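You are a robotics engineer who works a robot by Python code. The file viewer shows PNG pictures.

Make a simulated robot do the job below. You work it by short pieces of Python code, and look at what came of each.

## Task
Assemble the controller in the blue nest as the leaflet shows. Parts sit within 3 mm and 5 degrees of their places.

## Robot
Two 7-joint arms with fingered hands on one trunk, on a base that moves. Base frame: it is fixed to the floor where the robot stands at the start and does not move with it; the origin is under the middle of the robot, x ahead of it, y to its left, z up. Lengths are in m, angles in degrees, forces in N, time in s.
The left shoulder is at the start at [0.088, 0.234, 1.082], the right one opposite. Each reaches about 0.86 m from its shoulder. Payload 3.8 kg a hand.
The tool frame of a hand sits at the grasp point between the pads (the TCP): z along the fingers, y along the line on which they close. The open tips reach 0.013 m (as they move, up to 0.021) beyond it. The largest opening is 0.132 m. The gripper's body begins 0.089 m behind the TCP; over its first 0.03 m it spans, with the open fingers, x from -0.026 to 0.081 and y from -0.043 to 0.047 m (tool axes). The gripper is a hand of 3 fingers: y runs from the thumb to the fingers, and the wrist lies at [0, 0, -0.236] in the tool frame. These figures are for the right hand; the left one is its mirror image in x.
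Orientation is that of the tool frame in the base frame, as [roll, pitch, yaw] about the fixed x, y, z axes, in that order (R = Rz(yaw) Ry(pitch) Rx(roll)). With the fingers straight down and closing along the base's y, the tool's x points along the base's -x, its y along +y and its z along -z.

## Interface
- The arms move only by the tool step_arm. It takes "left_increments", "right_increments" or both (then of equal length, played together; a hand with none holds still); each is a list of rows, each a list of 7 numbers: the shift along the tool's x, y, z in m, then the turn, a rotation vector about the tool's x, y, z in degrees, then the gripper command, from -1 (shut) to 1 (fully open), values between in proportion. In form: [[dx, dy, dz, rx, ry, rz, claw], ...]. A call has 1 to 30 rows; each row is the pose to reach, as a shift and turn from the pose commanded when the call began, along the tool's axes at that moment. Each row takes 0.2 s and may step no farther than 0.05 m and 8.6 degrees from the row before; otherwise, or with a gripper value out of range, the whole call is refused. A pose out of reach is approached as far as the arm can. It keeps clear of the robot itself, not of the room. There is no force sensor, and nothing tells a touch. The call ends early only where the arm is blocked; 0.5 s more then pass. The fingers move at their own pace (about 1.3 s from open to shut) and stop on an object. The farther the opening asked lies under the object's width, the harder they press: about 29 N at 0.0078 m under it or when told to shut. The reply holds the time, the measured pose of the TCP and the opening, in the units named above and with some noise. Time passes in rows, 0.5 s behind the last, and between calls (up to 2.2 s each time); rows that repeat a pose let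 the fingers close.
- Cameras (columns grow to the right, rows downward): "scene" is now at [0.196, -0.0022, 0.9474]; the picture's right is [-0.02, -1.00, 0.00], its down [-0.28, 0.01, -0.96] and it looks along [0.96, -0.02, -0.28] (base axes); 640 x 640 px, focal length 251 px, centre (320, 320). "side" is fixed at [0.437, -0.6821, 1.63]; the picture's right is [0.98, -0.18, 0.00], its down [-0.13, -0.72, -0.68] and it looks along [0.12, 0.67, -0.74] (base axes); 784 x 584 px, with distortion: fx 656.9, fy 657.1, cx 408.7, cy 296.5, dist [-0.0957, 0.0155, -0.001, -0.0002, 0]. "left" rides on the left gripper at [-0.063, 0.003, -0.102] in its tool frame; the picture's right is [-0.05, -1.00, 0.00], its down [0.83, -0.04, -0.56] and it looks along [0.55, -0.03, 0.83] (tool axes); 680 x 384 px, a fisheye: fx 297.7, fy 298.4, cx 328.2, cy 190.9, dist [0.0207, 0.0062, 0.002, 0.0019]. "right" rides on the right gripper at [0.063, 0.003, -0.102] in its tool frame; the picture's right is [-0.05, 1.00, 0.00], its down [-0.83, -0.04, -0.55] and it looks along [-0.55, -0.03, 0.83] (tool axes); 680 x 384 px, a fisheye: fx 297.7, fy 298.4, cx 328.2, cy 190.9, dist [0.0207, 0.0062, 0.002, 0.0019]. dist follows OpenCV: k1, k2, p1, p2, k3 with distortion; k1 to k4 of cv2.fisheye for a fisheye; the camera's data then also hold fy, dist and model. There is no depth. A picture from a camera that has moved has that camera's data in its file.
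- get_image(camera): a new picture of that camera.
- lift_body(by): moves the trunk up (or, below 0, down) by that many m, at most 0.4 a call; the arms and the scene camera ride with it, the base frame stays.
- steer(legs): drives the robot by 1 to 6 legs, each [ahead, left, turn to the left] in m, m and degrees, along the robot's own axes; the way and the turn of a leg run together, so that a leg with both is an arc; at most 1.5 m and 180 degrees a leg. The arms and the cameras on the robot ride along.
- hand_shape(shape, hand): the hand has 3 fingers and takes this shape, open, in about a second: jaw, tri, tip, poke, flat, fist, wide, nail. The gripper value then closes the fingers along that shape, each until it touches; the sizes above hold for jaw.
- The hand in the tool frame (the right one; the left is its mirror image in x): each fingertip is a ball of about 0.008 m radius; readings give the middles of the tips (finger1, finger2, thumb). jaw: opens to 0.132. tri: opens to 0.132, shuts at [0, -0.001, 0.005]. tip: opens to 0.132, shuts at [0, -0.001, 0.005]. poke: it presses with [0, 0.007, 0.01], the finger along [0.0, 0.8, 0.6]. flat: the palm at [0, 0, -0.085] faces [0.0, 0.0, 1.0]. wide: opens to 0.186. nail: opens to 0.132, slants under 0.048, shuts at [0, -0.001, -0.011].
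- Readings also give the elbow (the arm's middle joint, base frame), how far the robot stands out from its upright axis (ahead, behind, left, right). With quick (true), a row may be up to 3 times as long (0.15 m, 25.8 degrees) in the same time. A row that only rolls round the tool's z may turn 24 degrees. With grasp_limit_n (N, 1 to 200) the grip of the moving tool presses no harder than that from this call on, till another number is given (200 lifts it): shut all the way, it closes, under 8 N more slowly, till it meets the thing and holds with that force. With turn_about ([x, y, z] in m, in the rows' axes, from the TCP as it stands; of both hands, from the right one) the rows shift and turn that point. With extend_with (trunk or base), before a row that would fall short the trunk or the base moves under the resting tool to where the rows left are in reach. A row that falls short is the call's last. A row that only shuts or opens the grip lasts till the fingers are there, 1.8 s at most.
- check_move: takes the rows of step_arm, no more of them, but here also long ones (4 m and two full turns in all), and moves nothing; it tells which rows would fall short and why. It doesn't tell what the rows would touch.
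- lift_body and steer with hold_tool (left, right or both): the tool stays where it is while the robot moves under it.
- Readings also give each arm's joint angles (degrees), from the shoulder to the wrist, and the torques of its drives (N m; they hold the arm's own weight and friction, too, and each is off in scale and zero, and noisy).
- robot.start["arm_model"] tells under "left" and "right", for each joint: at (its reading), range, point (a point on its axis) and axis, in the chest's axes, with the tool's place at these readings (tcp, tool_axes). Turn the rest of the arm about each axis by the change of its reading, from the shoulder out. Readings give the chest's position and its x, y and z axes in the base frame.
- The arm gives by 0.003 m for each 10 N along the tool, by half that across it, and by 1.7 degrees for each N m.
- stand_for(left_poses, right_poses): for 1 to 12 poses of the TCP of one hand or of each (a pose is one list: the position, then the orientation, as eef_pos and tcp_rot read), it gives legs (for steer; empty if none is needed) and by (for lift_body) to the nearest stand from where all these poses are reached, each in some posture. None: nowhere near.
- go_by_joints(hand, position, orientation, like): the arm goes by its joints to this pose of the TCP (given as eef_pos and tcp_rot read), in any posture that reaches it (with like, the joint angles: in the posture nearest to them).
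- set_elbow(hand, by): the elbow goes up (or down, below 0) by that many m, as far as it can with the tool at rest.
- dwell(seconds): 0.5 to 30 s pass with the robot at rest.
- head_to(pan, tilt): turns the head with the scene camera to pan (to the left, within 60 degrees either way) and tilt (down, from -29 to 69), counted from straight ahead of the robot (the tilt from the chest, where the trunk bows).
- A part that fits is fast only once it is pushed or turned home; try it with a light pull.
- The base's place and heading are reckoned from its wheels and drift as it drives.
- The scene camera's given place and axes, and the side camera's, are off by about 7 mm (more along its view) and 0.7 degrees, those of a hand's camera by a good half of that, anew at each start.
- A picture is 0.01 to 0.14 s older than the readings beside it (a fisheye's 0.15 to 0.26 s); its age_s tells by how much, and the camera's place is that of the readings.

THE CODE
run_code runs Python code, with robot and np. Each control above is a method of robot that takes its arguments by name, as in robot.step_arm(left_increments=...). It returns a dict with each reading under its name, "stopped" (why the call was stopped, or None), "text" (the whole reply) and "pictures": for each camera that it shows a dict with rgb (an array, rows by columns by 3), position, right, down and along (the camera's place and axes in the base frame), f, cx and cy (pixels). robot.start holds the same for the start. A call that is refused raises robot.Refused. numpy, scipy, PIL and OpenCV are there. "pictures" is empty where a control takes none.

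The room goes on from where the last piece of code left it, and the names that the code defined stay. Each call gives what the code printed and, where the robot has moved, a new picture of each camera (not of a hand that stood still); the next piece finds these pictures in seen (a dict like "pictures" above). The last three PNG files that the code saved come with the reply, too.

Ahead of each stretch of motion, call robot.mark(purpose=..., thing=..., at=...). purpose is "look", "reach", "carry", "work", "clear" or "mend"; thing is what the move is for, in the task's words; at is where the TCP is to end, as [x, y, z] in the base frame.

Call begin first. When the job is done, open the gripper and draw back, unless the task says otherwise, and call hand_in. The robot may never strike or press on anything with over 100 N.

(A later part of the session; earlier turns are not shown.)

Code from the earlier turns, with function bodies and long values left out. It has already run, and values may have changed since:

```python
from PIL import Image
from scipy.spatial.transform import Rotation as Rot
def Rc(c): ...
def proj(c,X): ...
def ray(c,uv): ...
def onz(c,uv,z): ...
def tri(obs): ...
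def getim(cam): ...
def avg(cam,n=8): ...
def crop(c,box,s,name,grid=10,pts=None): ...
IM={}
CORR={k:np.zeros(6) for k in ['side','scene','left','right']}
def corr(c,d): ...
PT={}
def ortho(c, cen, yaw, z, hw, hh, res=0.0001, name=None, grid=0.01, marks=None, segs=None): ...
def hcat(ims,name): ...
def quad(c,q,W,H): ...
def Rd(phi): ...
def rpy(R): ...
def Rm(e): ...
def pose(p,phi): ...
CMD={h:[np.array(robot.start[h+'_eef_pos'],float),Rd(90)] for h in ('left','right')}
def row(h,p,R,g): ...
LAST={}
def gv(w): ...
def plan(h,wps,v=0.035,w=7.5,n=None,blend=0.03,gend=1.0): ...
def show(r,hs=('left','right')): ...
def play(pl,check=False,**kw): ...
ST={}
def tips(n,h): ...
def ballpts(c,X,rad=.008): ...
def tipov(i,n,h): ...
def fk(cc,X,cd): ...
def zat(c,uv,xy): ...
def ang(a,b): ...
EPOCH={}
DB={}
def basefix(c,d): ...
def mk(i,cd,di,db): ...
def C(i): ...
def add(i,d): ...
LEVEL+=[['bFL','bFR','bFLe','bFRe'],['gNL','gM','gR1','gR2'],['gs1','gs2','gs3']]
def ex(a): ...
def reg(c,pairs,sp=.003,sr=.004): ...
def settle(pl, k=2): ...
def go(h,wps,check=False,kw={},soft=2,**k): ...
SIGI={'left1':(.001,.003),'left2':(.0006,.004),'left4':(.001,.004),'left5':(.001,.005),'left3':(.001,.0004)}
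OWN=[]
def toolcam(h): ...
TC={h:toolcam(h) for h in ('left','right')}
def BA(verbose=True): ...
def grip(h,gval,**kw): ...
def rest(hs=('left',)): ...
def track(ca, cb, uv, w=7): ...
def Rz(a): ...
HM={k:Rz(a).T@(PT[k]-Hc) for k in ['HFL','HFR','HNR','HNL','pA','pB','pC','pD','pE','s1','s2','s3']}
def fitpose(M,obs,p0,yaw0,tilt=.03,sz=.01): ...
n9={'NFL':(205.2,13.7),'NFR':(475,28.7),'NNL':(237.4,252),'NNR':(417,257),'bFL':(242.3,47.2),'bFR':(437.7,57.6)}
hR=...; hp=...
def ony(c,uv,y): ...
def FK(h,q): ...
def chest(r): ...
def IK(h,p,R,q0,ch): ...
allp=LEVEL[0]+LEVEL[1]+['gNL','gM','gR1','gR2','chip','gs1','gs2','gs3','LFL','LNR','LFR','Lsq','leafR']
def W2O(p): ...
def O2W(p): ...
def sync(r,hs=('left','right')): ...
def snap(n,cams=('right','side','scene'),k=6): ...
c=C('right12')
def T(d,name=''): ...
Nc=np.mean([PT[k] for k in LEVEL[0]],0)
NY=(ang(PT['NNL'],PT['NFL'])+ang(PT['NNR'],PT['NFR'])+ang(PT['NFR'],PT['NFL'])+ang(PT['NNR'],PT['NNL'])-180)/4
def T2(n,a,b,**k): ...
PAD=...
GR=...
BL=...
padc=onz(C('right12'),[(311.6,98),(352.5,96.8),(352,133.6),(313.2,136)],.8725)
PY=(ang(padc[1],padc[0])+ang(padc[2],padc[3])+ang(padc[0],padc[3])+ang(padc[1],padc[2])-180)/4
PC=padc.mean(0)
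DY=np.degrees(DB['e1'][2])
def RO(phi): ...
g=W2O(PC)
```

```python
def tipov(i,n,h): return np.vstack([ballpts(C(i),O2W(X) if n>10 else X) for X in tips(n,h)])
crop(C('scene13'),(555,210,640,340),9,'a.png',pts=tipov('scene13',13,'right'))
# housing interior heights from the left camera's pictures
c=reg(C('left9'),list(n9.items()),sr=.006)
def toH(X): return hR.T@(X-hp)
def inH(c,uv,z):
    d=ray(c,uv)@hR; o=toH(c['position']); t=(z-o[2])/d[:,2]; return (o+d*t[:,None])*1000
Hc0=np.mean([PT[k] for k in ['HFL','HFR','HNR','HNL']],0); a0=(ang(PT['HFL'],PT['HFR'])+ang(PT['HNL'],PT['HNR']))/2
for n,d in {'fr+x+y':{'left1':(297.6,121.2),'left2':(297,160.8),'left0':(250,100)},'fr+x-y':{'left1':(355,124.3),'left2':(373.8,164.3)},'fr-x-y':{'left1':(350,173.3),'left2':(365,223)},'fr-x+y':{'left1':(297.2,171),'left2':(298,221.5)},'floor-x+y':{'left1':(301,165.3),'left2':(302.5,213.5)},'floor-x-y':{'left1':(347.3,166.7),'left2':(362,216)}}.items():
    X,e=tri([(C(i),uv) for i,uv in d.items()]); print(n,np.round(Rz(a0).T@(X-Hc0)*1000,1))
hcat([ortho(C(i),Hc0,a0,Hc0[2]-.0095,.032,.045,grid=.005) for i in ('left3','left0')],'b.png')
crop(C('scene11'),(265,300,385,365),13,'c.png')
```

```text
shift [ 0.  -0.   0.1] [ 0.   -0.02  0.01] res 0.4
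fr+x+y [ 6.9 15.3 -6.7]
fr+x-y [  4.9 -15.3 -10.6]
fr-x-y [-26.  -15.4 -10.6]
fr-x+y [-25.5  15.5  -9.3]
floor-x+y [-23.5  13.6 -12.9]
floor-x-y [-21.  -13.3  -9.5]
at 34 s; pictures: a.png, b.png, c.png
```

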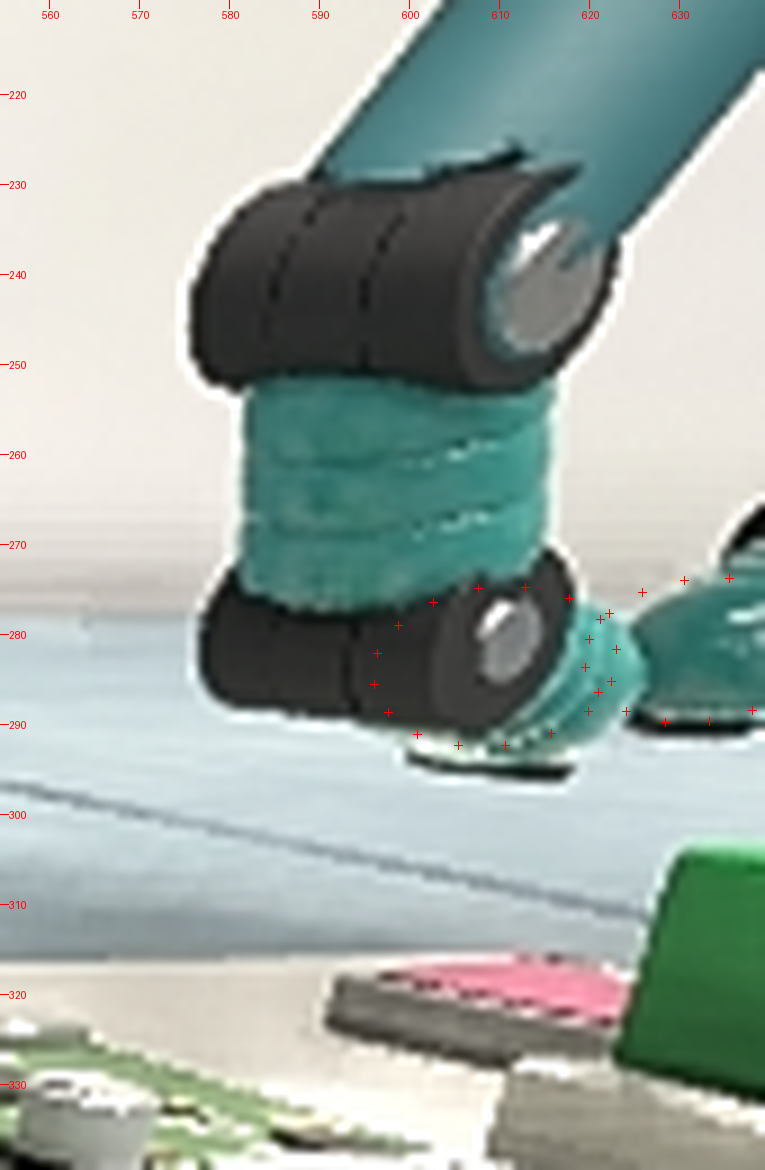

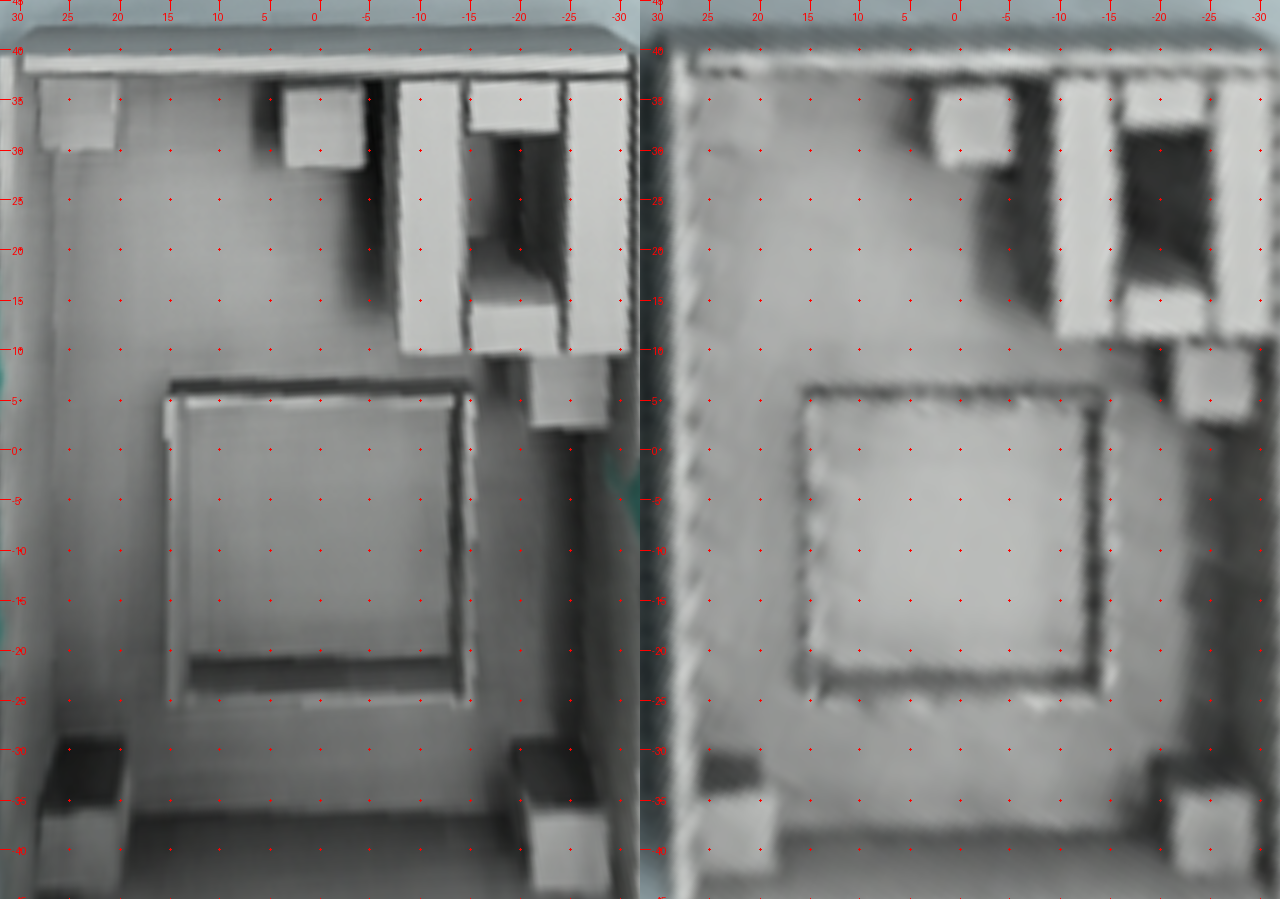

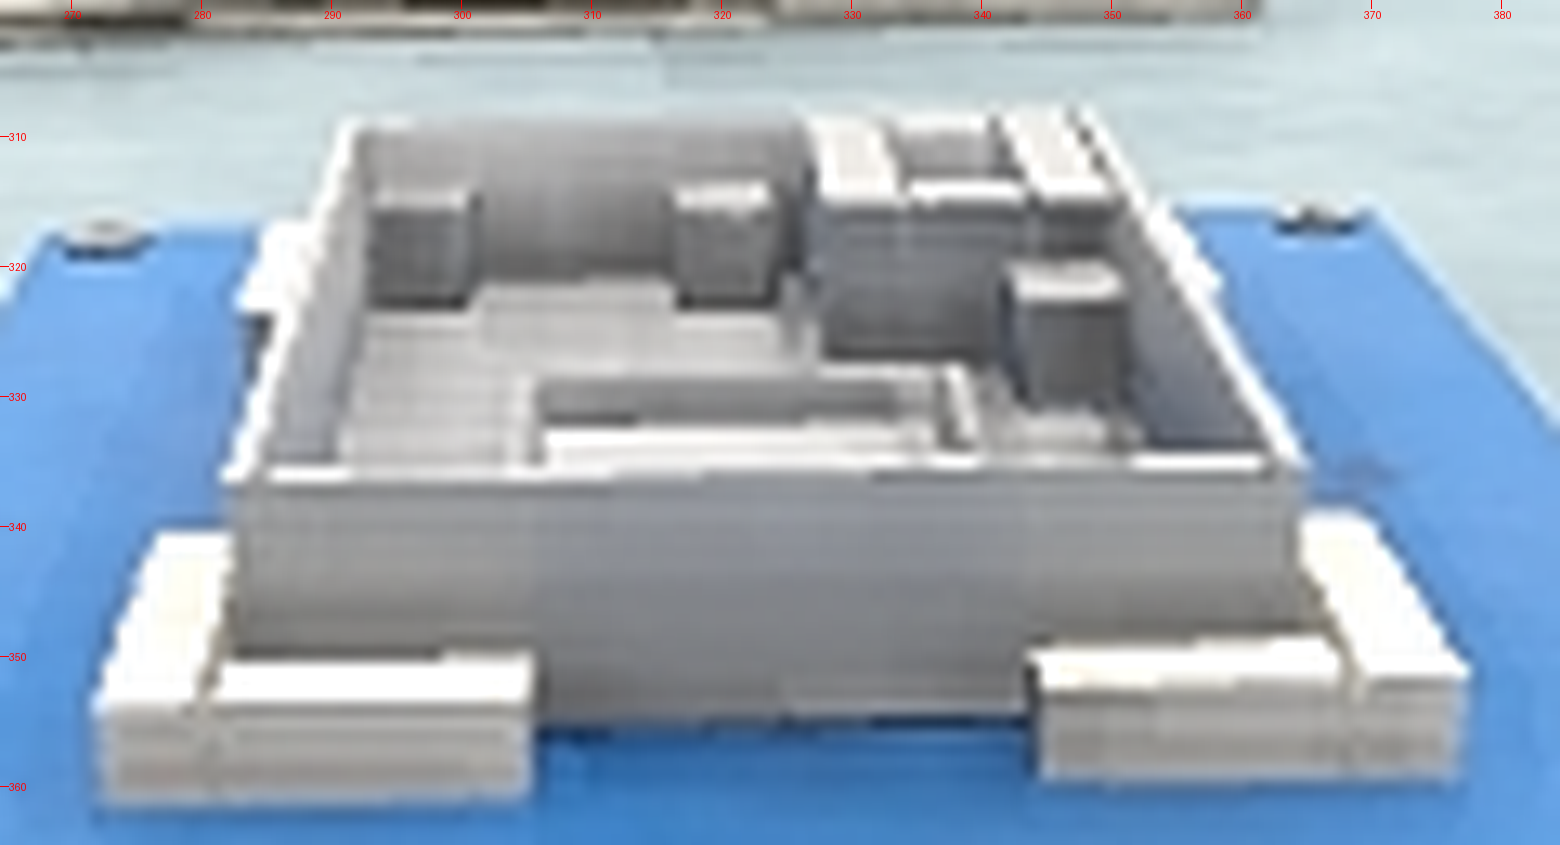

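```python
tc=corr(TC['right'],CORR['right'])
print('thumb nail',onz(tc,[(272,167.3),(260,166.7),(274,173)],-.0024)*1000)
print('f1 nail',onz(tc,[(395,139),(401,137.3)],-.0007)*1000,'f2 nail',onz(tc,[(390,190.5),(393,188),(404,187.5)],-.0007)*1000)
c=C('scene13'); r=ST[13]; p=O2W(r['right_eef_pos']); R=Rz(DY)@Rm(r['right_tcp_rot'])
for nm,uv,P in [('thumb nail near corner',(618,296),[-.005,-.024,0]),('thumb joint underside',(590,289.5),[0,-.05,0]),('thumb ball',(612,293),[0,-.029,0])]:
    print(nm,(p[2]-zat(c,uv,p+R@P))*1000)
c=C('right13')
crop(c,(70,40,200,225),6,'a.png',pts=proj(c,[PT[k] for k in allp]))
padc2=onz(c,[(305.3,122.8),(358.3,120),(359,167),(309.7,169.3)],.8725); print(padc2.mean(0),PC,ang(padc2[3],padc2[0]),ang(padc2[2],padc2[1]),[np.linalg.norm(padc2[i]-padc2[i-1]) for i in range(4)])
print(proj(c,[PT[k] for k in ['TFR','gs3','gs2','gs1']]),'vs (430.3,90.8) (246.7,233.2) (247,242) (247.2,250.4)')
```

```text
thumb nail [[  5.1089 -25.9299  -2.4   ]
 [  5.7044 -30.9271  -2.4   ]
 [  2.3833 -25.4858  -2.4   ]]
f1 nail [[14.5324 24.1333 -0.7   ]
 [15.2145 26.5484 -0.7   ]] f2 nail [[-9.9167 23.4738 -0.7   ]
 [-8.6742 24.7329 -0.7   ]
 [-8.6579 29.6887 -0.7   ]]
thumb nail near corner -1.8242979385950653
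thumb joint underside -8.04847906234707
thumb ball -4.307712213034165
[ 0.6059 -0.3073  0.8725] [ 0.6075 -0.3082  0.8725] 29.83159898390247 30.348257358329825 [0.025248956988969444, 0.02493406428867771, 0.025344192409554687, 0.025162226880965574]
[[435.202   90.0365]
 [248.818  232.9008]
 [248.6608 241.7089]
 [248.7316 249.8691]] vs (430.3,90.8) (246.7,233.2) (247,242) (247.2,250.4)
at 34 s; pictures: a.png
```

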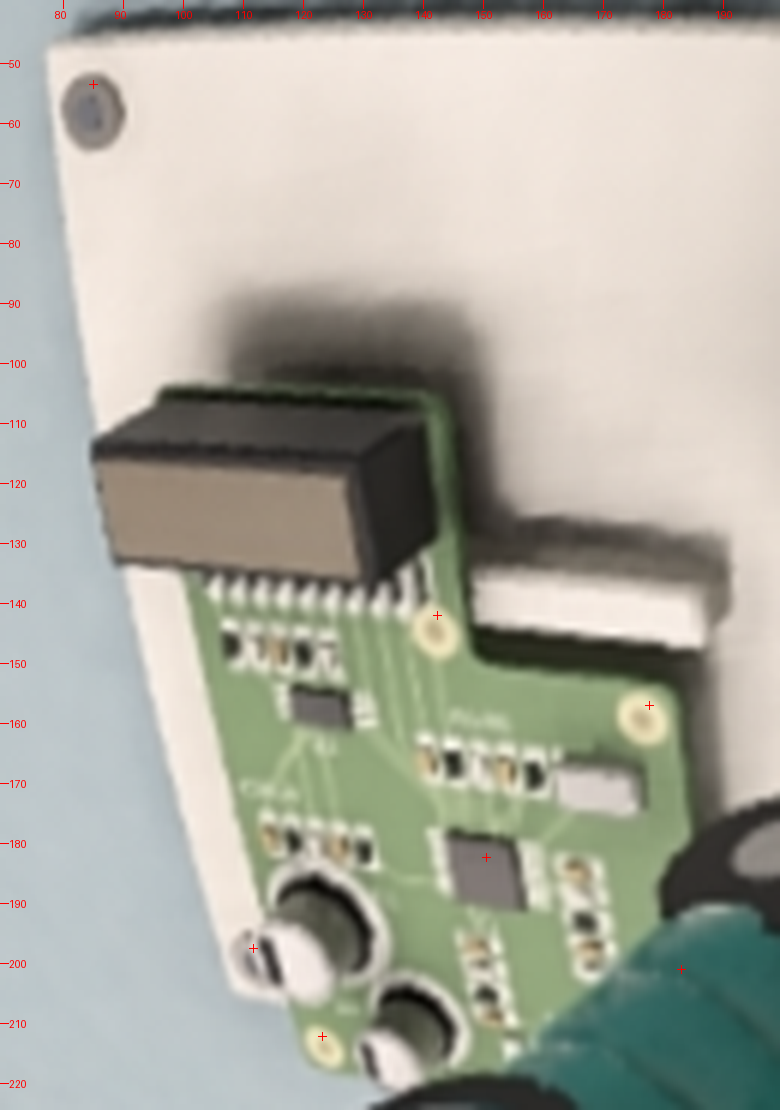

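```python
add('right13',{'TFR':(430.3,90.8),'TFL':(84.6,58),'gs3':(246.7,233.2),'gs2':(247,242),'gs1':(247.2,250.4),'gM':(142,144.5),'gR1':(176.5,159),'gNL':(123.4,213.6),'chip':(150.5,184.3),
 'pFL':(305.3,122.8),'pFR':(358.3,120),'pNR':(359,167),'pNL':(309.7,169.3)})
add('right12',{'pFR':(311.6,98),'pNR':(352.5,96.8),'pNL':(352,133.6),'pFL':(313.2,136)})
LEVEL.append(['pFL','pFR','pNR','pNL'])
SIGI['right13']=(.0007,.0008)
for P,uv in zip([(.012,.027,-.0107),(-.012,.027,-.0107),(0,-.029,-.0124)],[(408.5,158),(402.5,208.7),(259.5,190)]): OWN.append(('right',np.array(P),uv,1.5))
BA()
PC=np.mean([PT[k] for k in LEVEL[-1]],0); DY=np.degrees(DB['e1'][2])
print(PC,W2O(PC),CMD['right'][0],PT['TFR'],ang(PT['pNL'],PT['pFL']),ang(PT['pNR'],PT['pFR']),ang(PT['pFR'],PT['pFL']),zat(C('right13'),(305,118),PT['pFL']),zat(C('right13'),(358.3,115.2),PT['pFR']))
```

```text
side [ 3.4 -0.2  2.5] [-0.22 -0.14  0.11]
scene [-3.9 -1.5  0.5] [0.23 0.49 0.75]
left [-1.9 -5.2 10.1] [-0.37 -0.27  0.27]
right [-3.7  3.3 -3.3] [ 0.17  0.03 -0.04]
{'e1': array([ 0.0024, -0.0007,  0.0021])}
  pose left2 [-0.1  0.3  1.1]
  pose left4 [ 0.5 -0.6  1.2]
  pose left5 [-0.7 -0.8  4.4]
  pose left9 [-0.2  0.4  1.2]
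  pose right11 [ 2.7 -1.6 -0.6]
  pose right13 [ 1.  -0.3  1.1]
left0 rms 0.40 {'pA': [1.2, 0.2]}
left1 rms 0.26 {}
left2 rms 0.10 {}
left3 rms 0.12 {}
left4 rms 0.17 {}
left5 rms 0.10 {}
left9 rms 0.20 {}
right0 rms 0.25 {}
right11 rms 0.20 {}
right12 rms 0.19 {}
right13 rms 0.18 {}
scene0 rms 0.32 {}
scene11 rms 0.17 {}
scene4 rms 0.25 {}
side0 rms 0.22 {}
OWN left [-0.012   0.0499  0.0052] [-0.4 -2.1]
OWN right [ 0.    -0.075  0.004] [-2.5  2.1]
OWN right [ 0.012   0.027  -0.0107] [-1.9 -1.8]
OWN right [ 0.     -0.029  -0.0124] [1.8 2.2]
cost 69.37818893097864
[ 0.6071 -0.3082  0.8723] [ 0.6043 -0.3077  0.8723] [ 0.6051 -0.3077  0.897 ] [ 0.6531 -0.3383  0.8663] 30.181274347909405 29.909624021132494 119.34851318330628 0.8660637885269581 0.8654930353128792
at 34 s; pictures: none, as the robot has not moved
```

```python
def tcp_of(c,h='right'):
    tc=corr(TC[h],CORR[h]); R=Rc(c)@Rc(tc).T; return c['position']-R@tc['position'],R
def offs(c,h='right'):
    p,R=tcp_of(c,h); o=p-CMD[h][0]; rv=Rot.from_matrix(R@CMD[h][1].T).as_rotvec(degrees=True)
    print('true tcp',p,'minus cmd mm',np.round(o*1000,1),'deg',np.round(rv,2)); return o,rv
o,rv=offs(C('right13'))
PY=29.8
g=PC+.001*ex(PY+270)-o; g[2]=.867-0.5*o[2]
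print(g)
robot.mark(purpose='reach',thing='pink pad',at=list(g))
r=go('right',[(g,RO(PY+270),None)],v=.009,soft=2)
snap(14,('right','scene'),4)
crop(C('right14'),(200,100,480,260),5,'a.png')
crop(C('scene14'),(555,260,640,350),9,'b.png')
```

```text
true tcp [ 0.6068 -0.3087  0.8979] minus cmd mm [ 1.7 -0.9  0.9] deg [-0.06  0.18 -0.04]
[ 0.6059 -0.3081  0.8666]
t 35.7 stopped None
right [0.6051, -0.3088, 0.8672] [180.0, 0.2, 29.5] err mm [-0.8 -0.7  0.6] deg [-0.1  0.2 -0.2] gap 0.0385
  tips [[0.0118, 0.0272, -0.0102], [-0.0121, 0.0267, -0.0113], [0.0003, -0.0273, -0.0123]] 
  q [92.1, 92.9, -59.7, 124.3, -82.0, 86.5, -47.3] tau [9.14, 7.61, 5.87, -0.91, 0.01, -0.01, 0.03] elbow [0.4884, -0.5855, 1.1193]
  chest [0.1568, -0.1356, 1.0704] base [0.1136, -0.1526, 16.9]
at 36 s; pictures: scene, right, side, a.png, b.png
```

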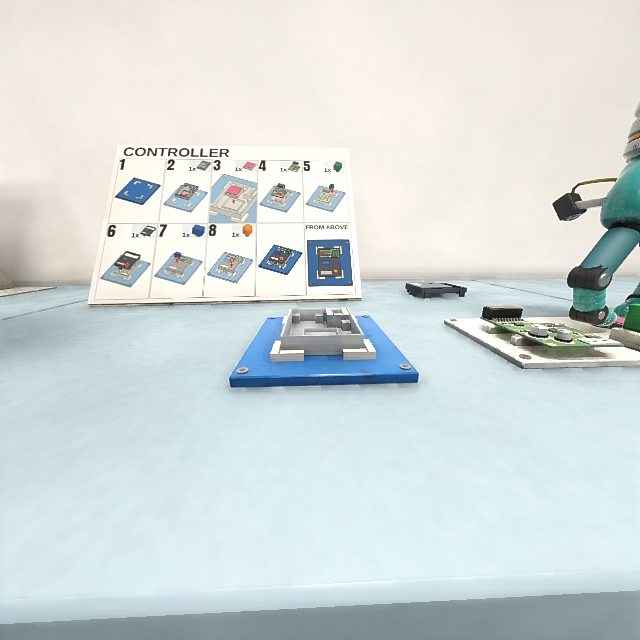

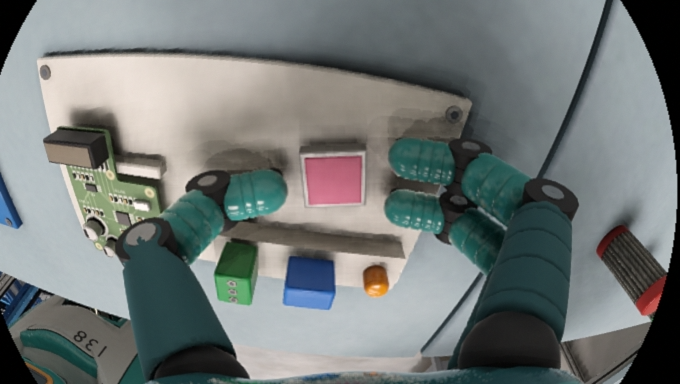

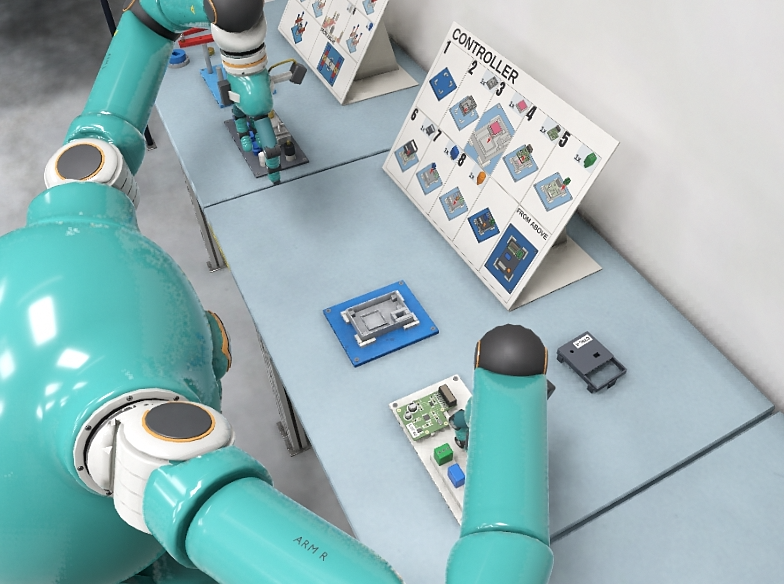

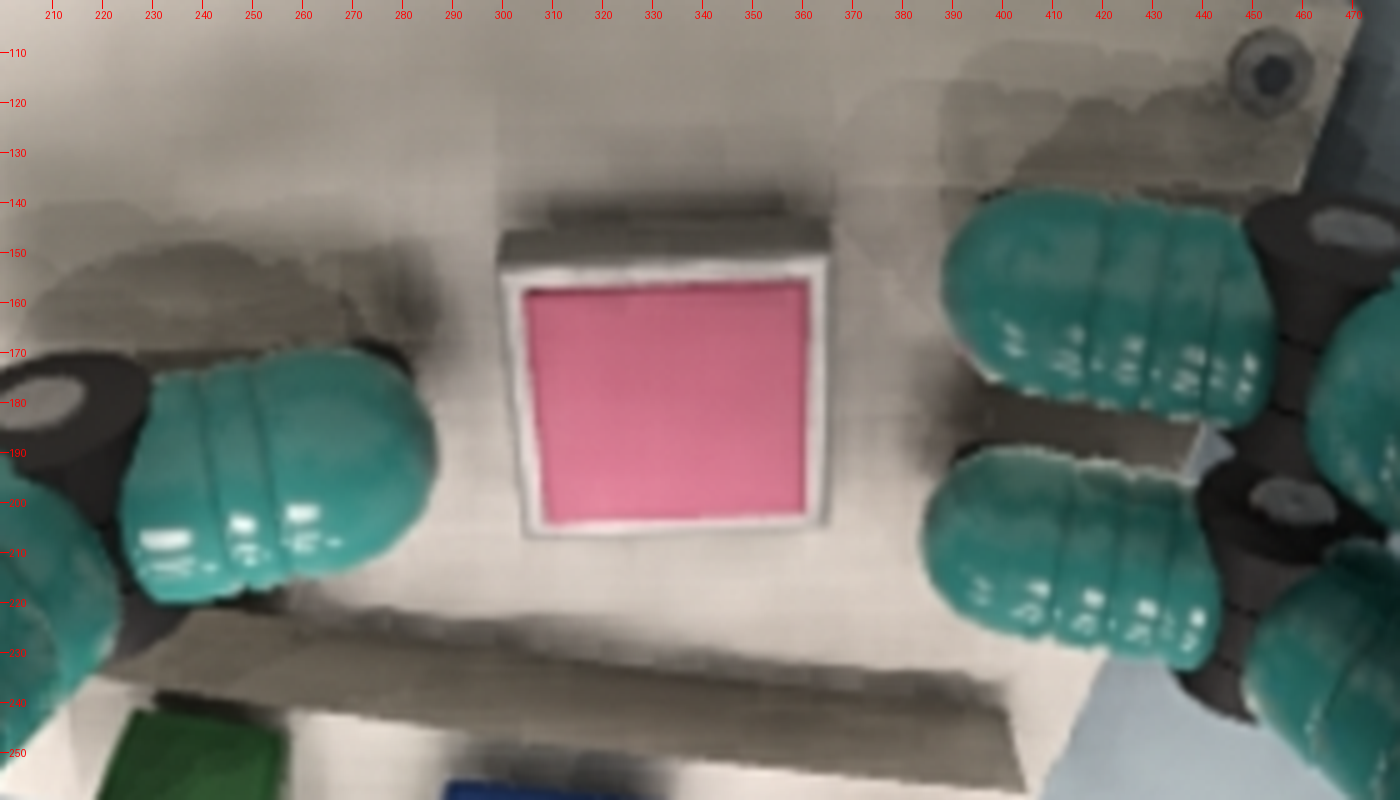

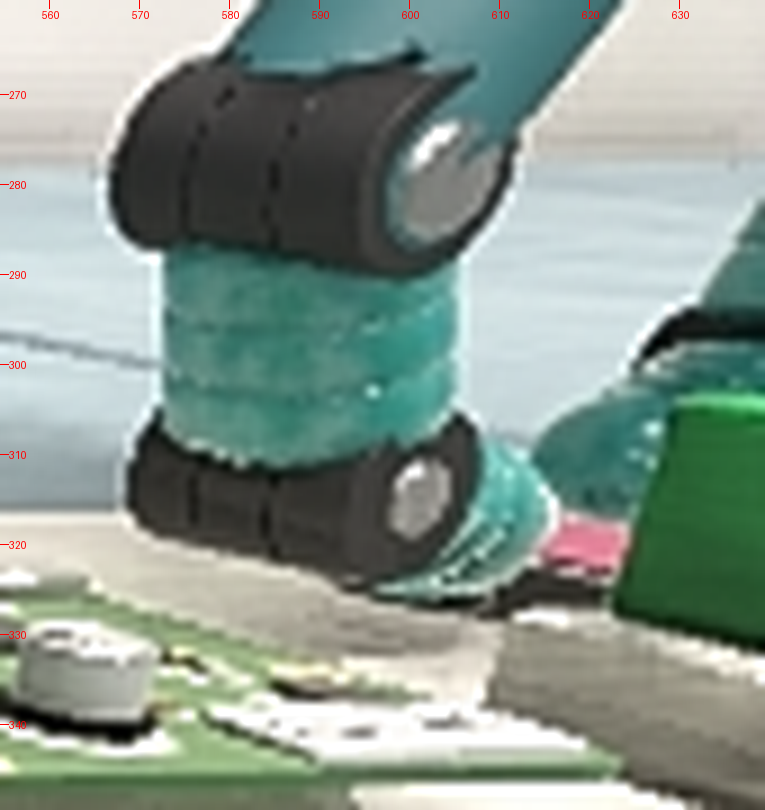

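```python
r=grip('right',-1.,grasp_limit_n=5)
snap(15,('right',),3)
p,R=CMD['right']
robot.mark(purpose='carry',thing='pink pad',at=[.499,-.038,.885])
r=play({'right':[(p+[0,0,z],R,-1.) for z in (.004,.011,.018,.022)]})
snap(16,('right','scene'),4)
crop(C('right15'),(240,120,440,240),4,'t1.png'); crop(C('right16'),(240,120,440,240),4,'t2.png')
crop(C('scene16'),(555,250,640,340),9,'t3.png')
hcat([Image.open('t1.png'),Image.open('t2.png')],'a.png')
```

```text
t 37.3 stopped None
right [0.6058, -0.3075, 0.8677] [180.0, 0.1, 29.5] err mm [-0.1  0.6  1.1] deg [-0.   0.1 -0.2] gap 0.0187
  tips [[0.0114, 0.0155, -0.0114], [-0.0126, 0.0159, -0.0112], [-0.0004, -0.0211, -0.0122]] 
  q [92.1, 92.8, -59.6, 124.3, -82.0, 86.6, -47.2] tau [8.97, 7.02, 5.26, -1.16, 0.1, 0.06, -0.01] elbow [0.4871, -0.5821, 1.1205]
  chest [0.1567, -0.1355, 1.0704] base [0.1136, -0.1526, 16.9]
t 38.5 stopped None
right [0.6067, -0.3079, 0.8898] [180.0, 0.2, 29.5] err mm [0.8 0.2 1.2] deg [-0.1  0.2 -0.2] gap 0.0177
  tips [[0.0114, 0.0155, -0.0114], [-0.0126, 0.0159, -0.0112], [-0.0004, -0.0211, -0.0122]] 
  q [94.1, 93.2, -57.9, 123.7, -79.4, 89.3, -47.5] tau [9.79, 7.13, 6.12, -0.97, 0.05, 0.09, -0.02] elbow [0.4858, -0.5825, 1.1247]
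  chest [0.1569, -0.1355, 1.0704] base [0.1136, -0.1526, 16.9]
at 39 s; pictures: scene, right, side, t2.png, t3.png, a.png
```

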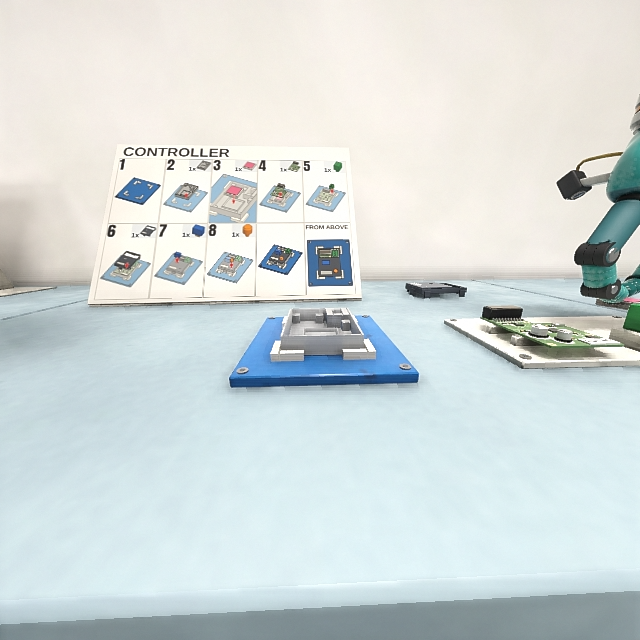

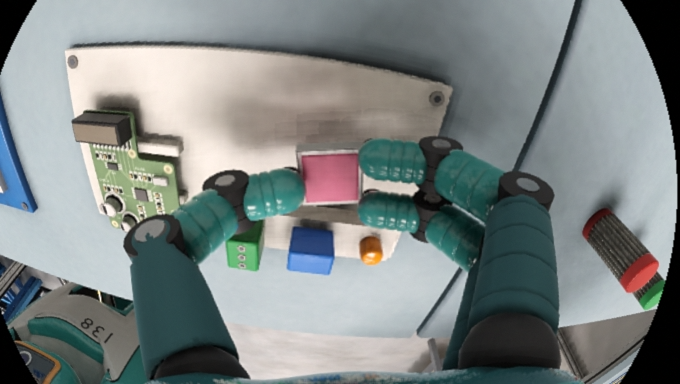

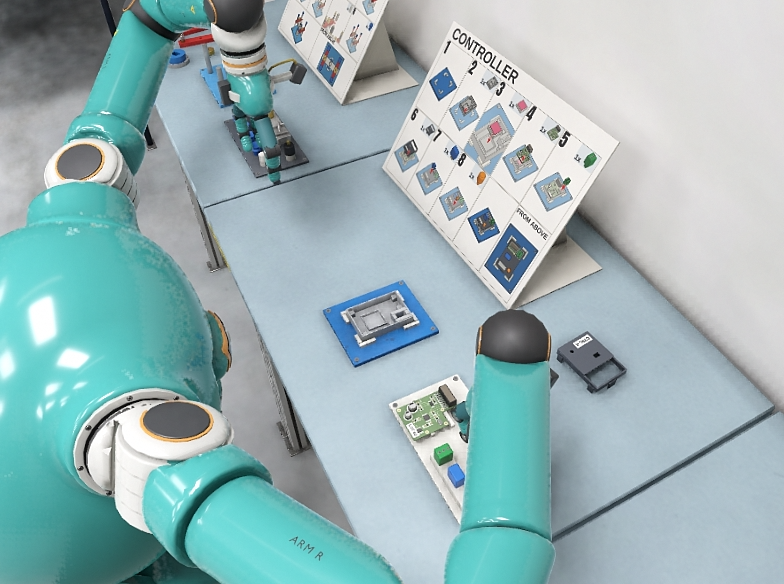

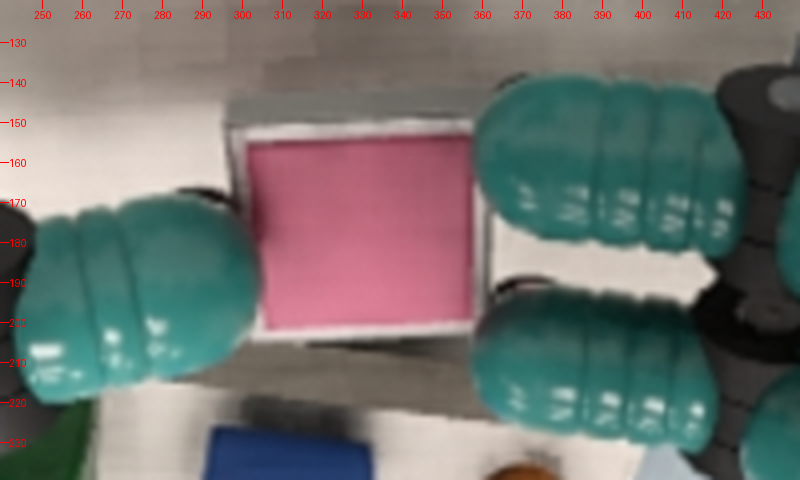

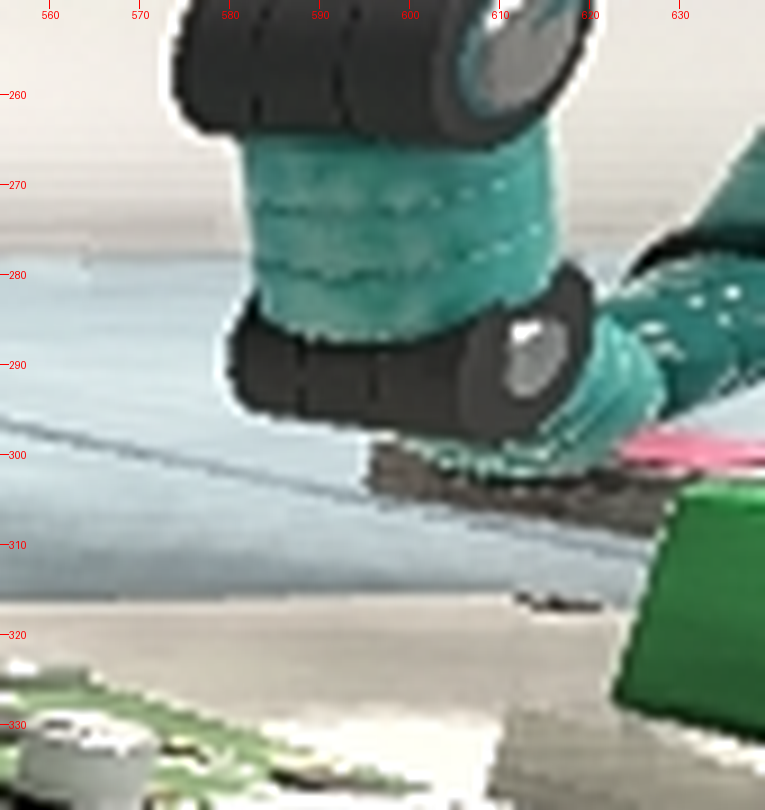

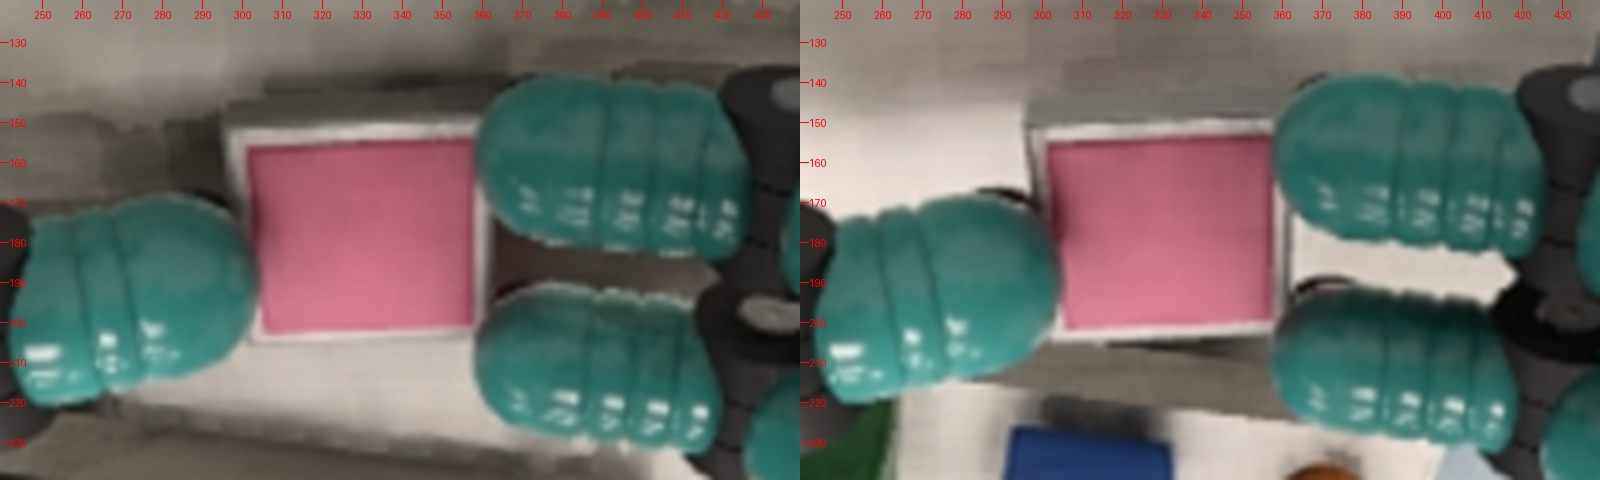

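```python
Nc=np.mean([PT[k] for k in LEVEL[0]],0); NY=(ang(PT['NNL'],PT['NFL'])+ang(PT['NNR'],PT['NFR'])+ang(PT['NFR'],PT['NFL'])+ang(PT['NNR'],PT['NNL'])-180)/4
tc=corr(TC['right'],CORR['right'])
PM={'a':[.0126,-.0126,0],'b':[.0126,.0126,0],'c':[-.0126,.0126,0],'d':[-.0126,-.0126,0]}
print(onz(tc,[(296.5,151.5),(302,205.3),(362,202.5)],-.0045)*1000)
pocket=Nc+Rz(NY)@[-.010,0,0]; print(Nc,NY,pocket)
g=W2O(pocket)+.002*ex(NY+270); g[2]=.892
p=CMD['right'][0]
r=go('right',[(p+[0,.005,.02],None,None),([g[0]+.004,g[1]-.012,.906],RO(NY+270),None),(g,None,None)],v=.022,blend=.012)
rest(['right']); snap(17)
c=C('right17')
crop(c,(170,0,520,300),4,'a.png',pts=proj(c,[PT[k] for k in LEVEL[0]+LEVEL[6]]))
crop(C('scene17'),(220,240,430,395),6,'b.png')
```

```text
[[ 12.8008 -14.3603  -4.5   ]
 [-12.7907 -14.7454  -4.5   ]
 [-12.677   11.0542  -4.5   ]]
[ 0.5082 -0.0353  0.8686] 17.22936082799268 [ 0.4986 -0.0383  0.8686]
t 42.4 stopped None
right [0.497, -0.0395, 0.8912] [-179.8, 0.1, 17.4] err mm [ 0.  -0.  -0.8] deg [0.2 0.2 0.3] gap 0.0175
  tips [[0.0114, 0.0155, -0.0114], [-0.0126, 0.0159, -0.0112], [-0.0004, -0.0211, -0.0122]] 
  q [114.4, 43.1, -67.2, 114.6, -83.9, 95.2, 6.7] tau [14.71, 3.75, 6.1, -0.81, -0.08, -0.04, 0.03] elbow [0.5907, -0.3223, 1.0977]
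  chest [0.1568, -0.137, 1.0694] base [0.1136, -0.1526, 16.9]
t 42.9 stopped None
right [0.4969, -0.0395, 0.8913] [-179.8, 0.2, 17.4] err mm [-0.1 -0.  -0.7] deg [0.1 0.3 0.3] gap 0.0175
  tips [[0.0114, 0.0155, -0.0114], [-0.0126, 0.0159, -0.0112], [-0.0004, -0.0211, -0.0122]] 
  q [114.4, 43.1, -67.1, 114.6, -83.9, 95.2, 6.7] tau [15.17, 4.28, 6.26, -0.68, -0.01, -0.02, 0.02] elbow [0.5907, -0.3223, 1.0977]
  chest [0.1568, -0.137, 1.0694] base [0.1136, -0.1526, 16.9]
at 43 s; pictures: scene, right, side, a.png, b.png
```

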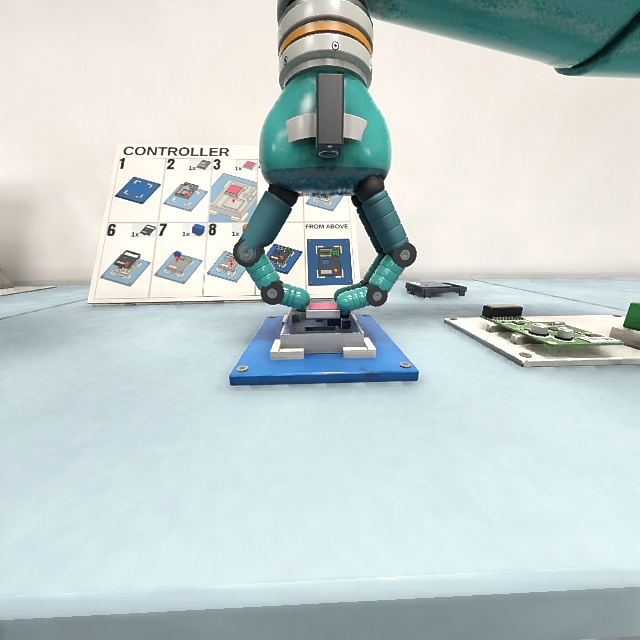

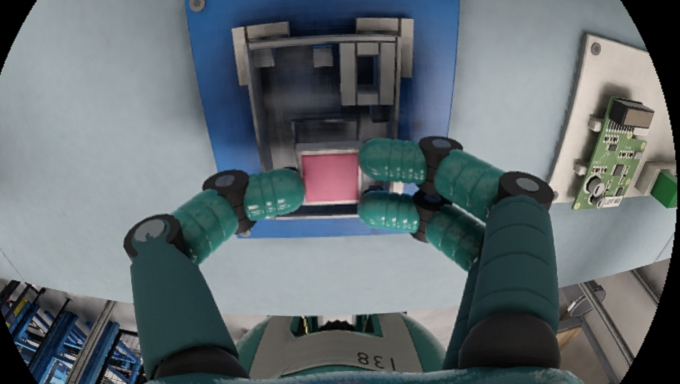

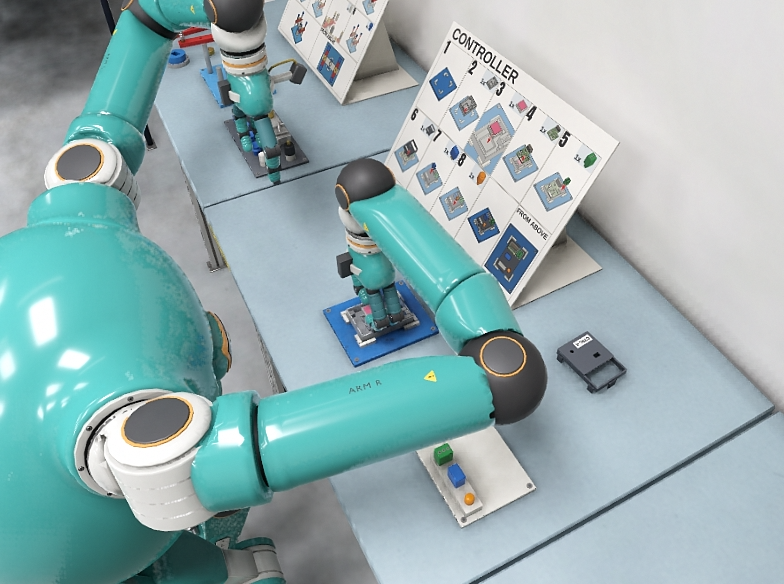

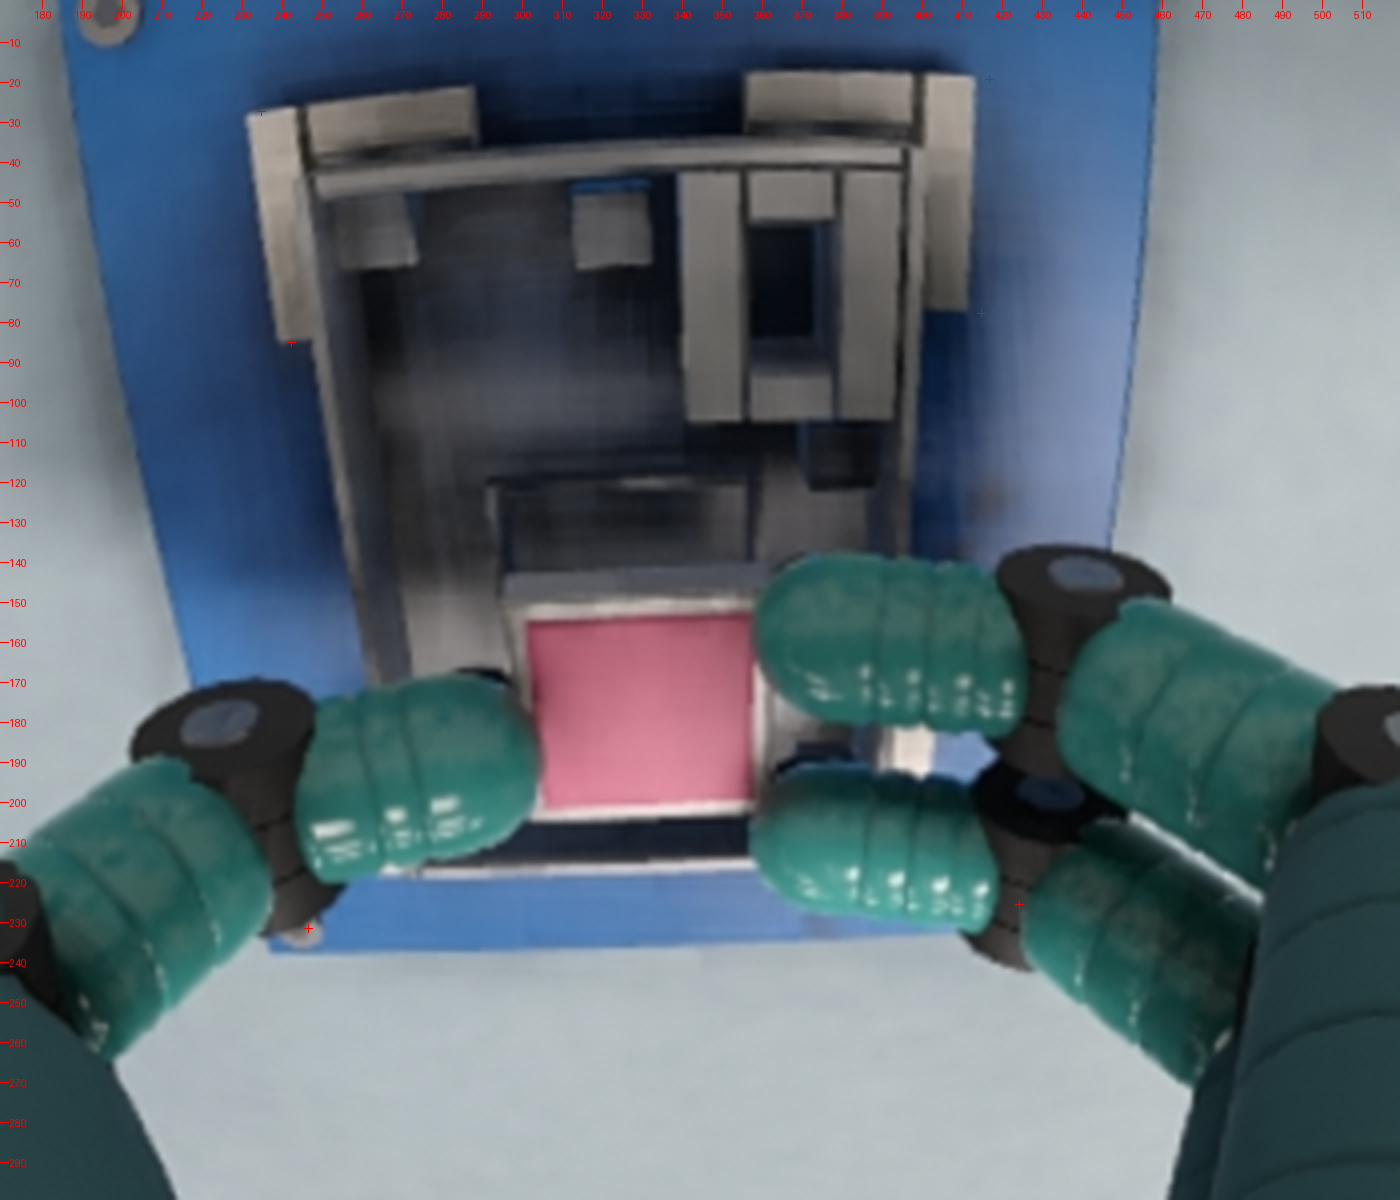

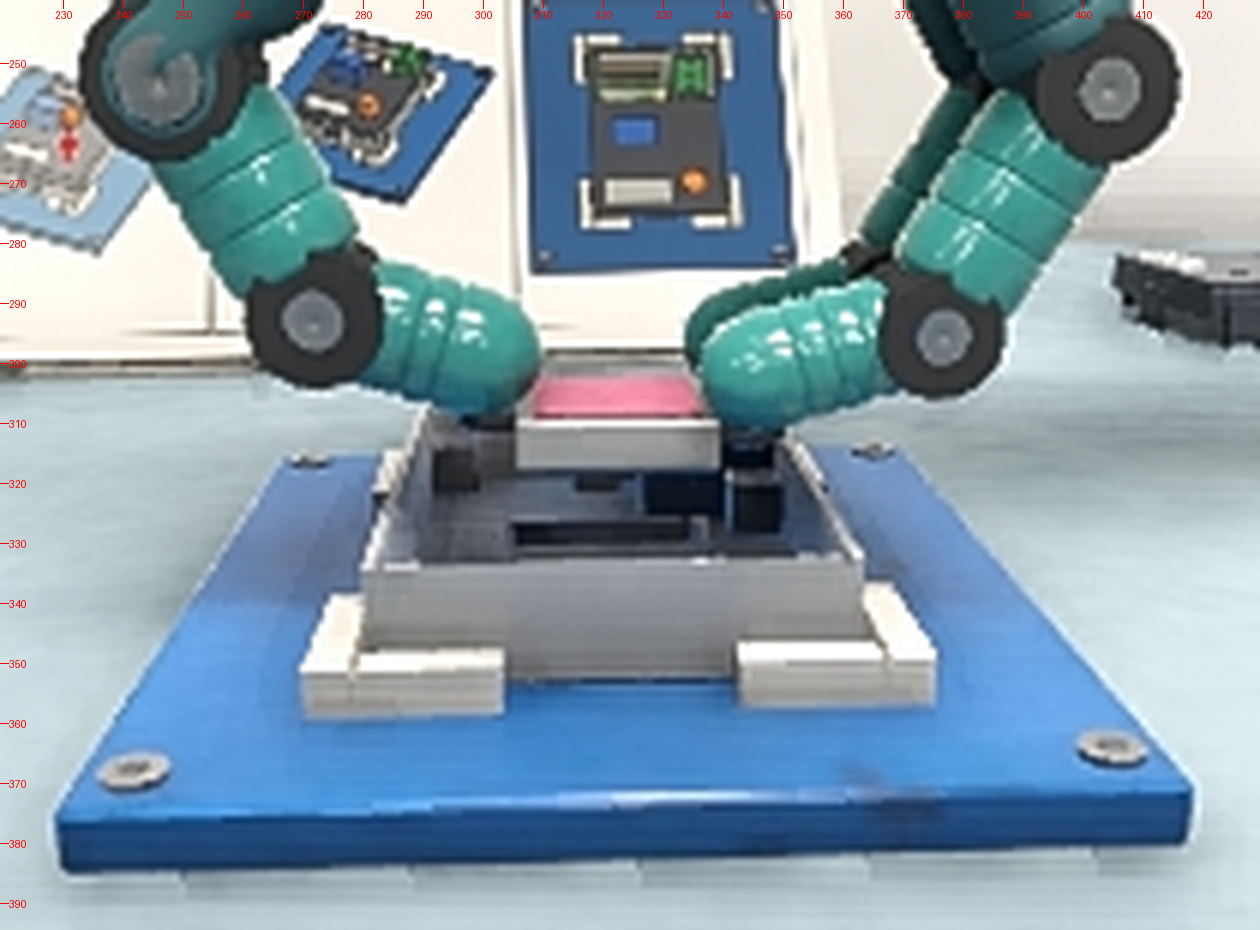

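```python
cr=reg(C('right17'),[('NFL',(196.2,2.5)),('bFL',(231,27.6)),('bFR',(413.2,18.4)),('bFLe',(238.7,85)),('bFRe',(411.2,77)),('TFL',(596.2,48.7))],sr=.003)
o,rv=offs(cr)
cs=reg(C('scene17'),[('NNL',(241.6,367.6)),('NNR',(404.5,363.8)),('NFL',(271,315.8)),('NFR',(365,314.2))],sp=.001,sr=.002)
hp,hR=fitpose(HM,[(cr,'s1',(340.8,105)),(cr,'s2',(339,42.8)),(cr,'s3',(393,104.3)),(cr,'pB',(322.2,56.8)),(cr,'HNR',(400.3,35.6)),(cs,'HFL',(279.8,334.5)),(cs,'HNL',(363.2,332.2))],Nc+[0,0,.0148],17.2,tilt=.002)
print('housing rel nest',Rz(NY).T@(hp-Nc)*1000)
a=.01265;t=.0063
pp,pR=fitpose({},[(cr,[a,a,0],(296.3,151.3)),(cr,[-a,a,0],(302,205.2)),(cr,[-a,-a,0],(361.8,202.4)),(cr,[a,a,-t],(295.7,143.7)),(cs,[-a,a,0],(305.6,309.3)),(cs,[-a,-a,0],(339.3,309.4)),(cs,[-a,a,-t],(305.8,317.5)),(cs,[-a,-a,-t],(339.3,317.5))],pocket+[0,0,.028],17.2)
print('pad top in housing',toH(pp)*1000,'bottom',toH(pp+pR@[0,0,-t])*1000)
print('frame',inH(cr,[(291.3,121.5),(359.5,118.5)],-.0095))
print('nail z',[(zat(cs,uv,pp+Rz(NY)@q)-hp[2])*1000 for uv,q in [((345,312.5),[-.018,-.018,0]),((301,311),[-.005,.018,0])]])
```

```text
shift [ 0.2 -1.6 -0.2] [-0.01  0.01 -0.06] res 0.4
true tcp [ 0.4977 -0.0416  0.8911] minus cmd mm [ 0.7 -2.1 -0.9] deg [0.38 0.3  0.41]
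shift [-0.2 -0.  -0.1] [-0.03 -0.   -0.02] res 0.2
pos [ 0.5086 -0.035   0.8834] tilt [-0.03 -0.05] yaw 17.16 res px [ 0.5 -0.1 -0.2  0.2 -0.8 -0.4  0.5 -0.3 -0.3  0.7  0.6 -0.8 -0.2  0.1]
housing rel nest [ 0.5053  0.2052 14.7763]
pos [ 0.4978 -0.0396  0.8964] tilt [0.98 0.76] yaw 17.54 res px [-0.7 -0.1  0.1 -0.2 -0.4 -0.4  1.2  0.7  0.4  0.1 -0.3 -0.   0.3 -0.2 -0.6 -0.2]
pad top in housing [-11.669   -1.2651  13.0647] bottom [-11.7216  -1.1325   6.7663]
frame [[  4.6977  15.4051  -9.5   ]
 [  4.7843 -14.8465  -9.5   ]]
nail z [11.695704324387712, 10.23401792591283]
at 43 s; pictures: none, as the robot has not moved
```

```python
p,R=CMD['right']; p1=p+Rz(NY)@[.0014,.0013,-.013]
robot.mark(purpose='carry',thing='pink pad',at=list(p1))
r=go('right',[(p1,Rz(-.3)@R,None)],v=.004,soft=3)
snap(18,('right','scene'),6)
crop(C('right18'),(200,10,480,250),5,'a.png')
crop(C('scene18'),(260,280,390,365),10,'b.png')
```

```text
t 44.6 stopped None
right [0.4983, -0.0379, 0.8795] [-179.9, 0.2, 16.8] err mm [ 0.4 -0.1  0.5] deg [ 0.   0.2 -0. ] gap 0.0174
  tips [[0.0114, 0.0155, -0.0114], [-0.0126, 0.0159, -0.0112], [0.0001, -0.0211, -0.0114]] 
  q [113.3, 42.6, -68.1, 114.4, -85.6, 94.4, 7.0] tau [15.12, 4.59, 6.46, -0.52, 0.01, -0.02, 0.0] elbow [0.594, -0.3225, 1.0908]
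  chest [0.1568, -0.137, 1.0694] base [0.1136, -0.1526, 16.9]
at 45 s; pictures: scene, right, side, a.png, b.png
```

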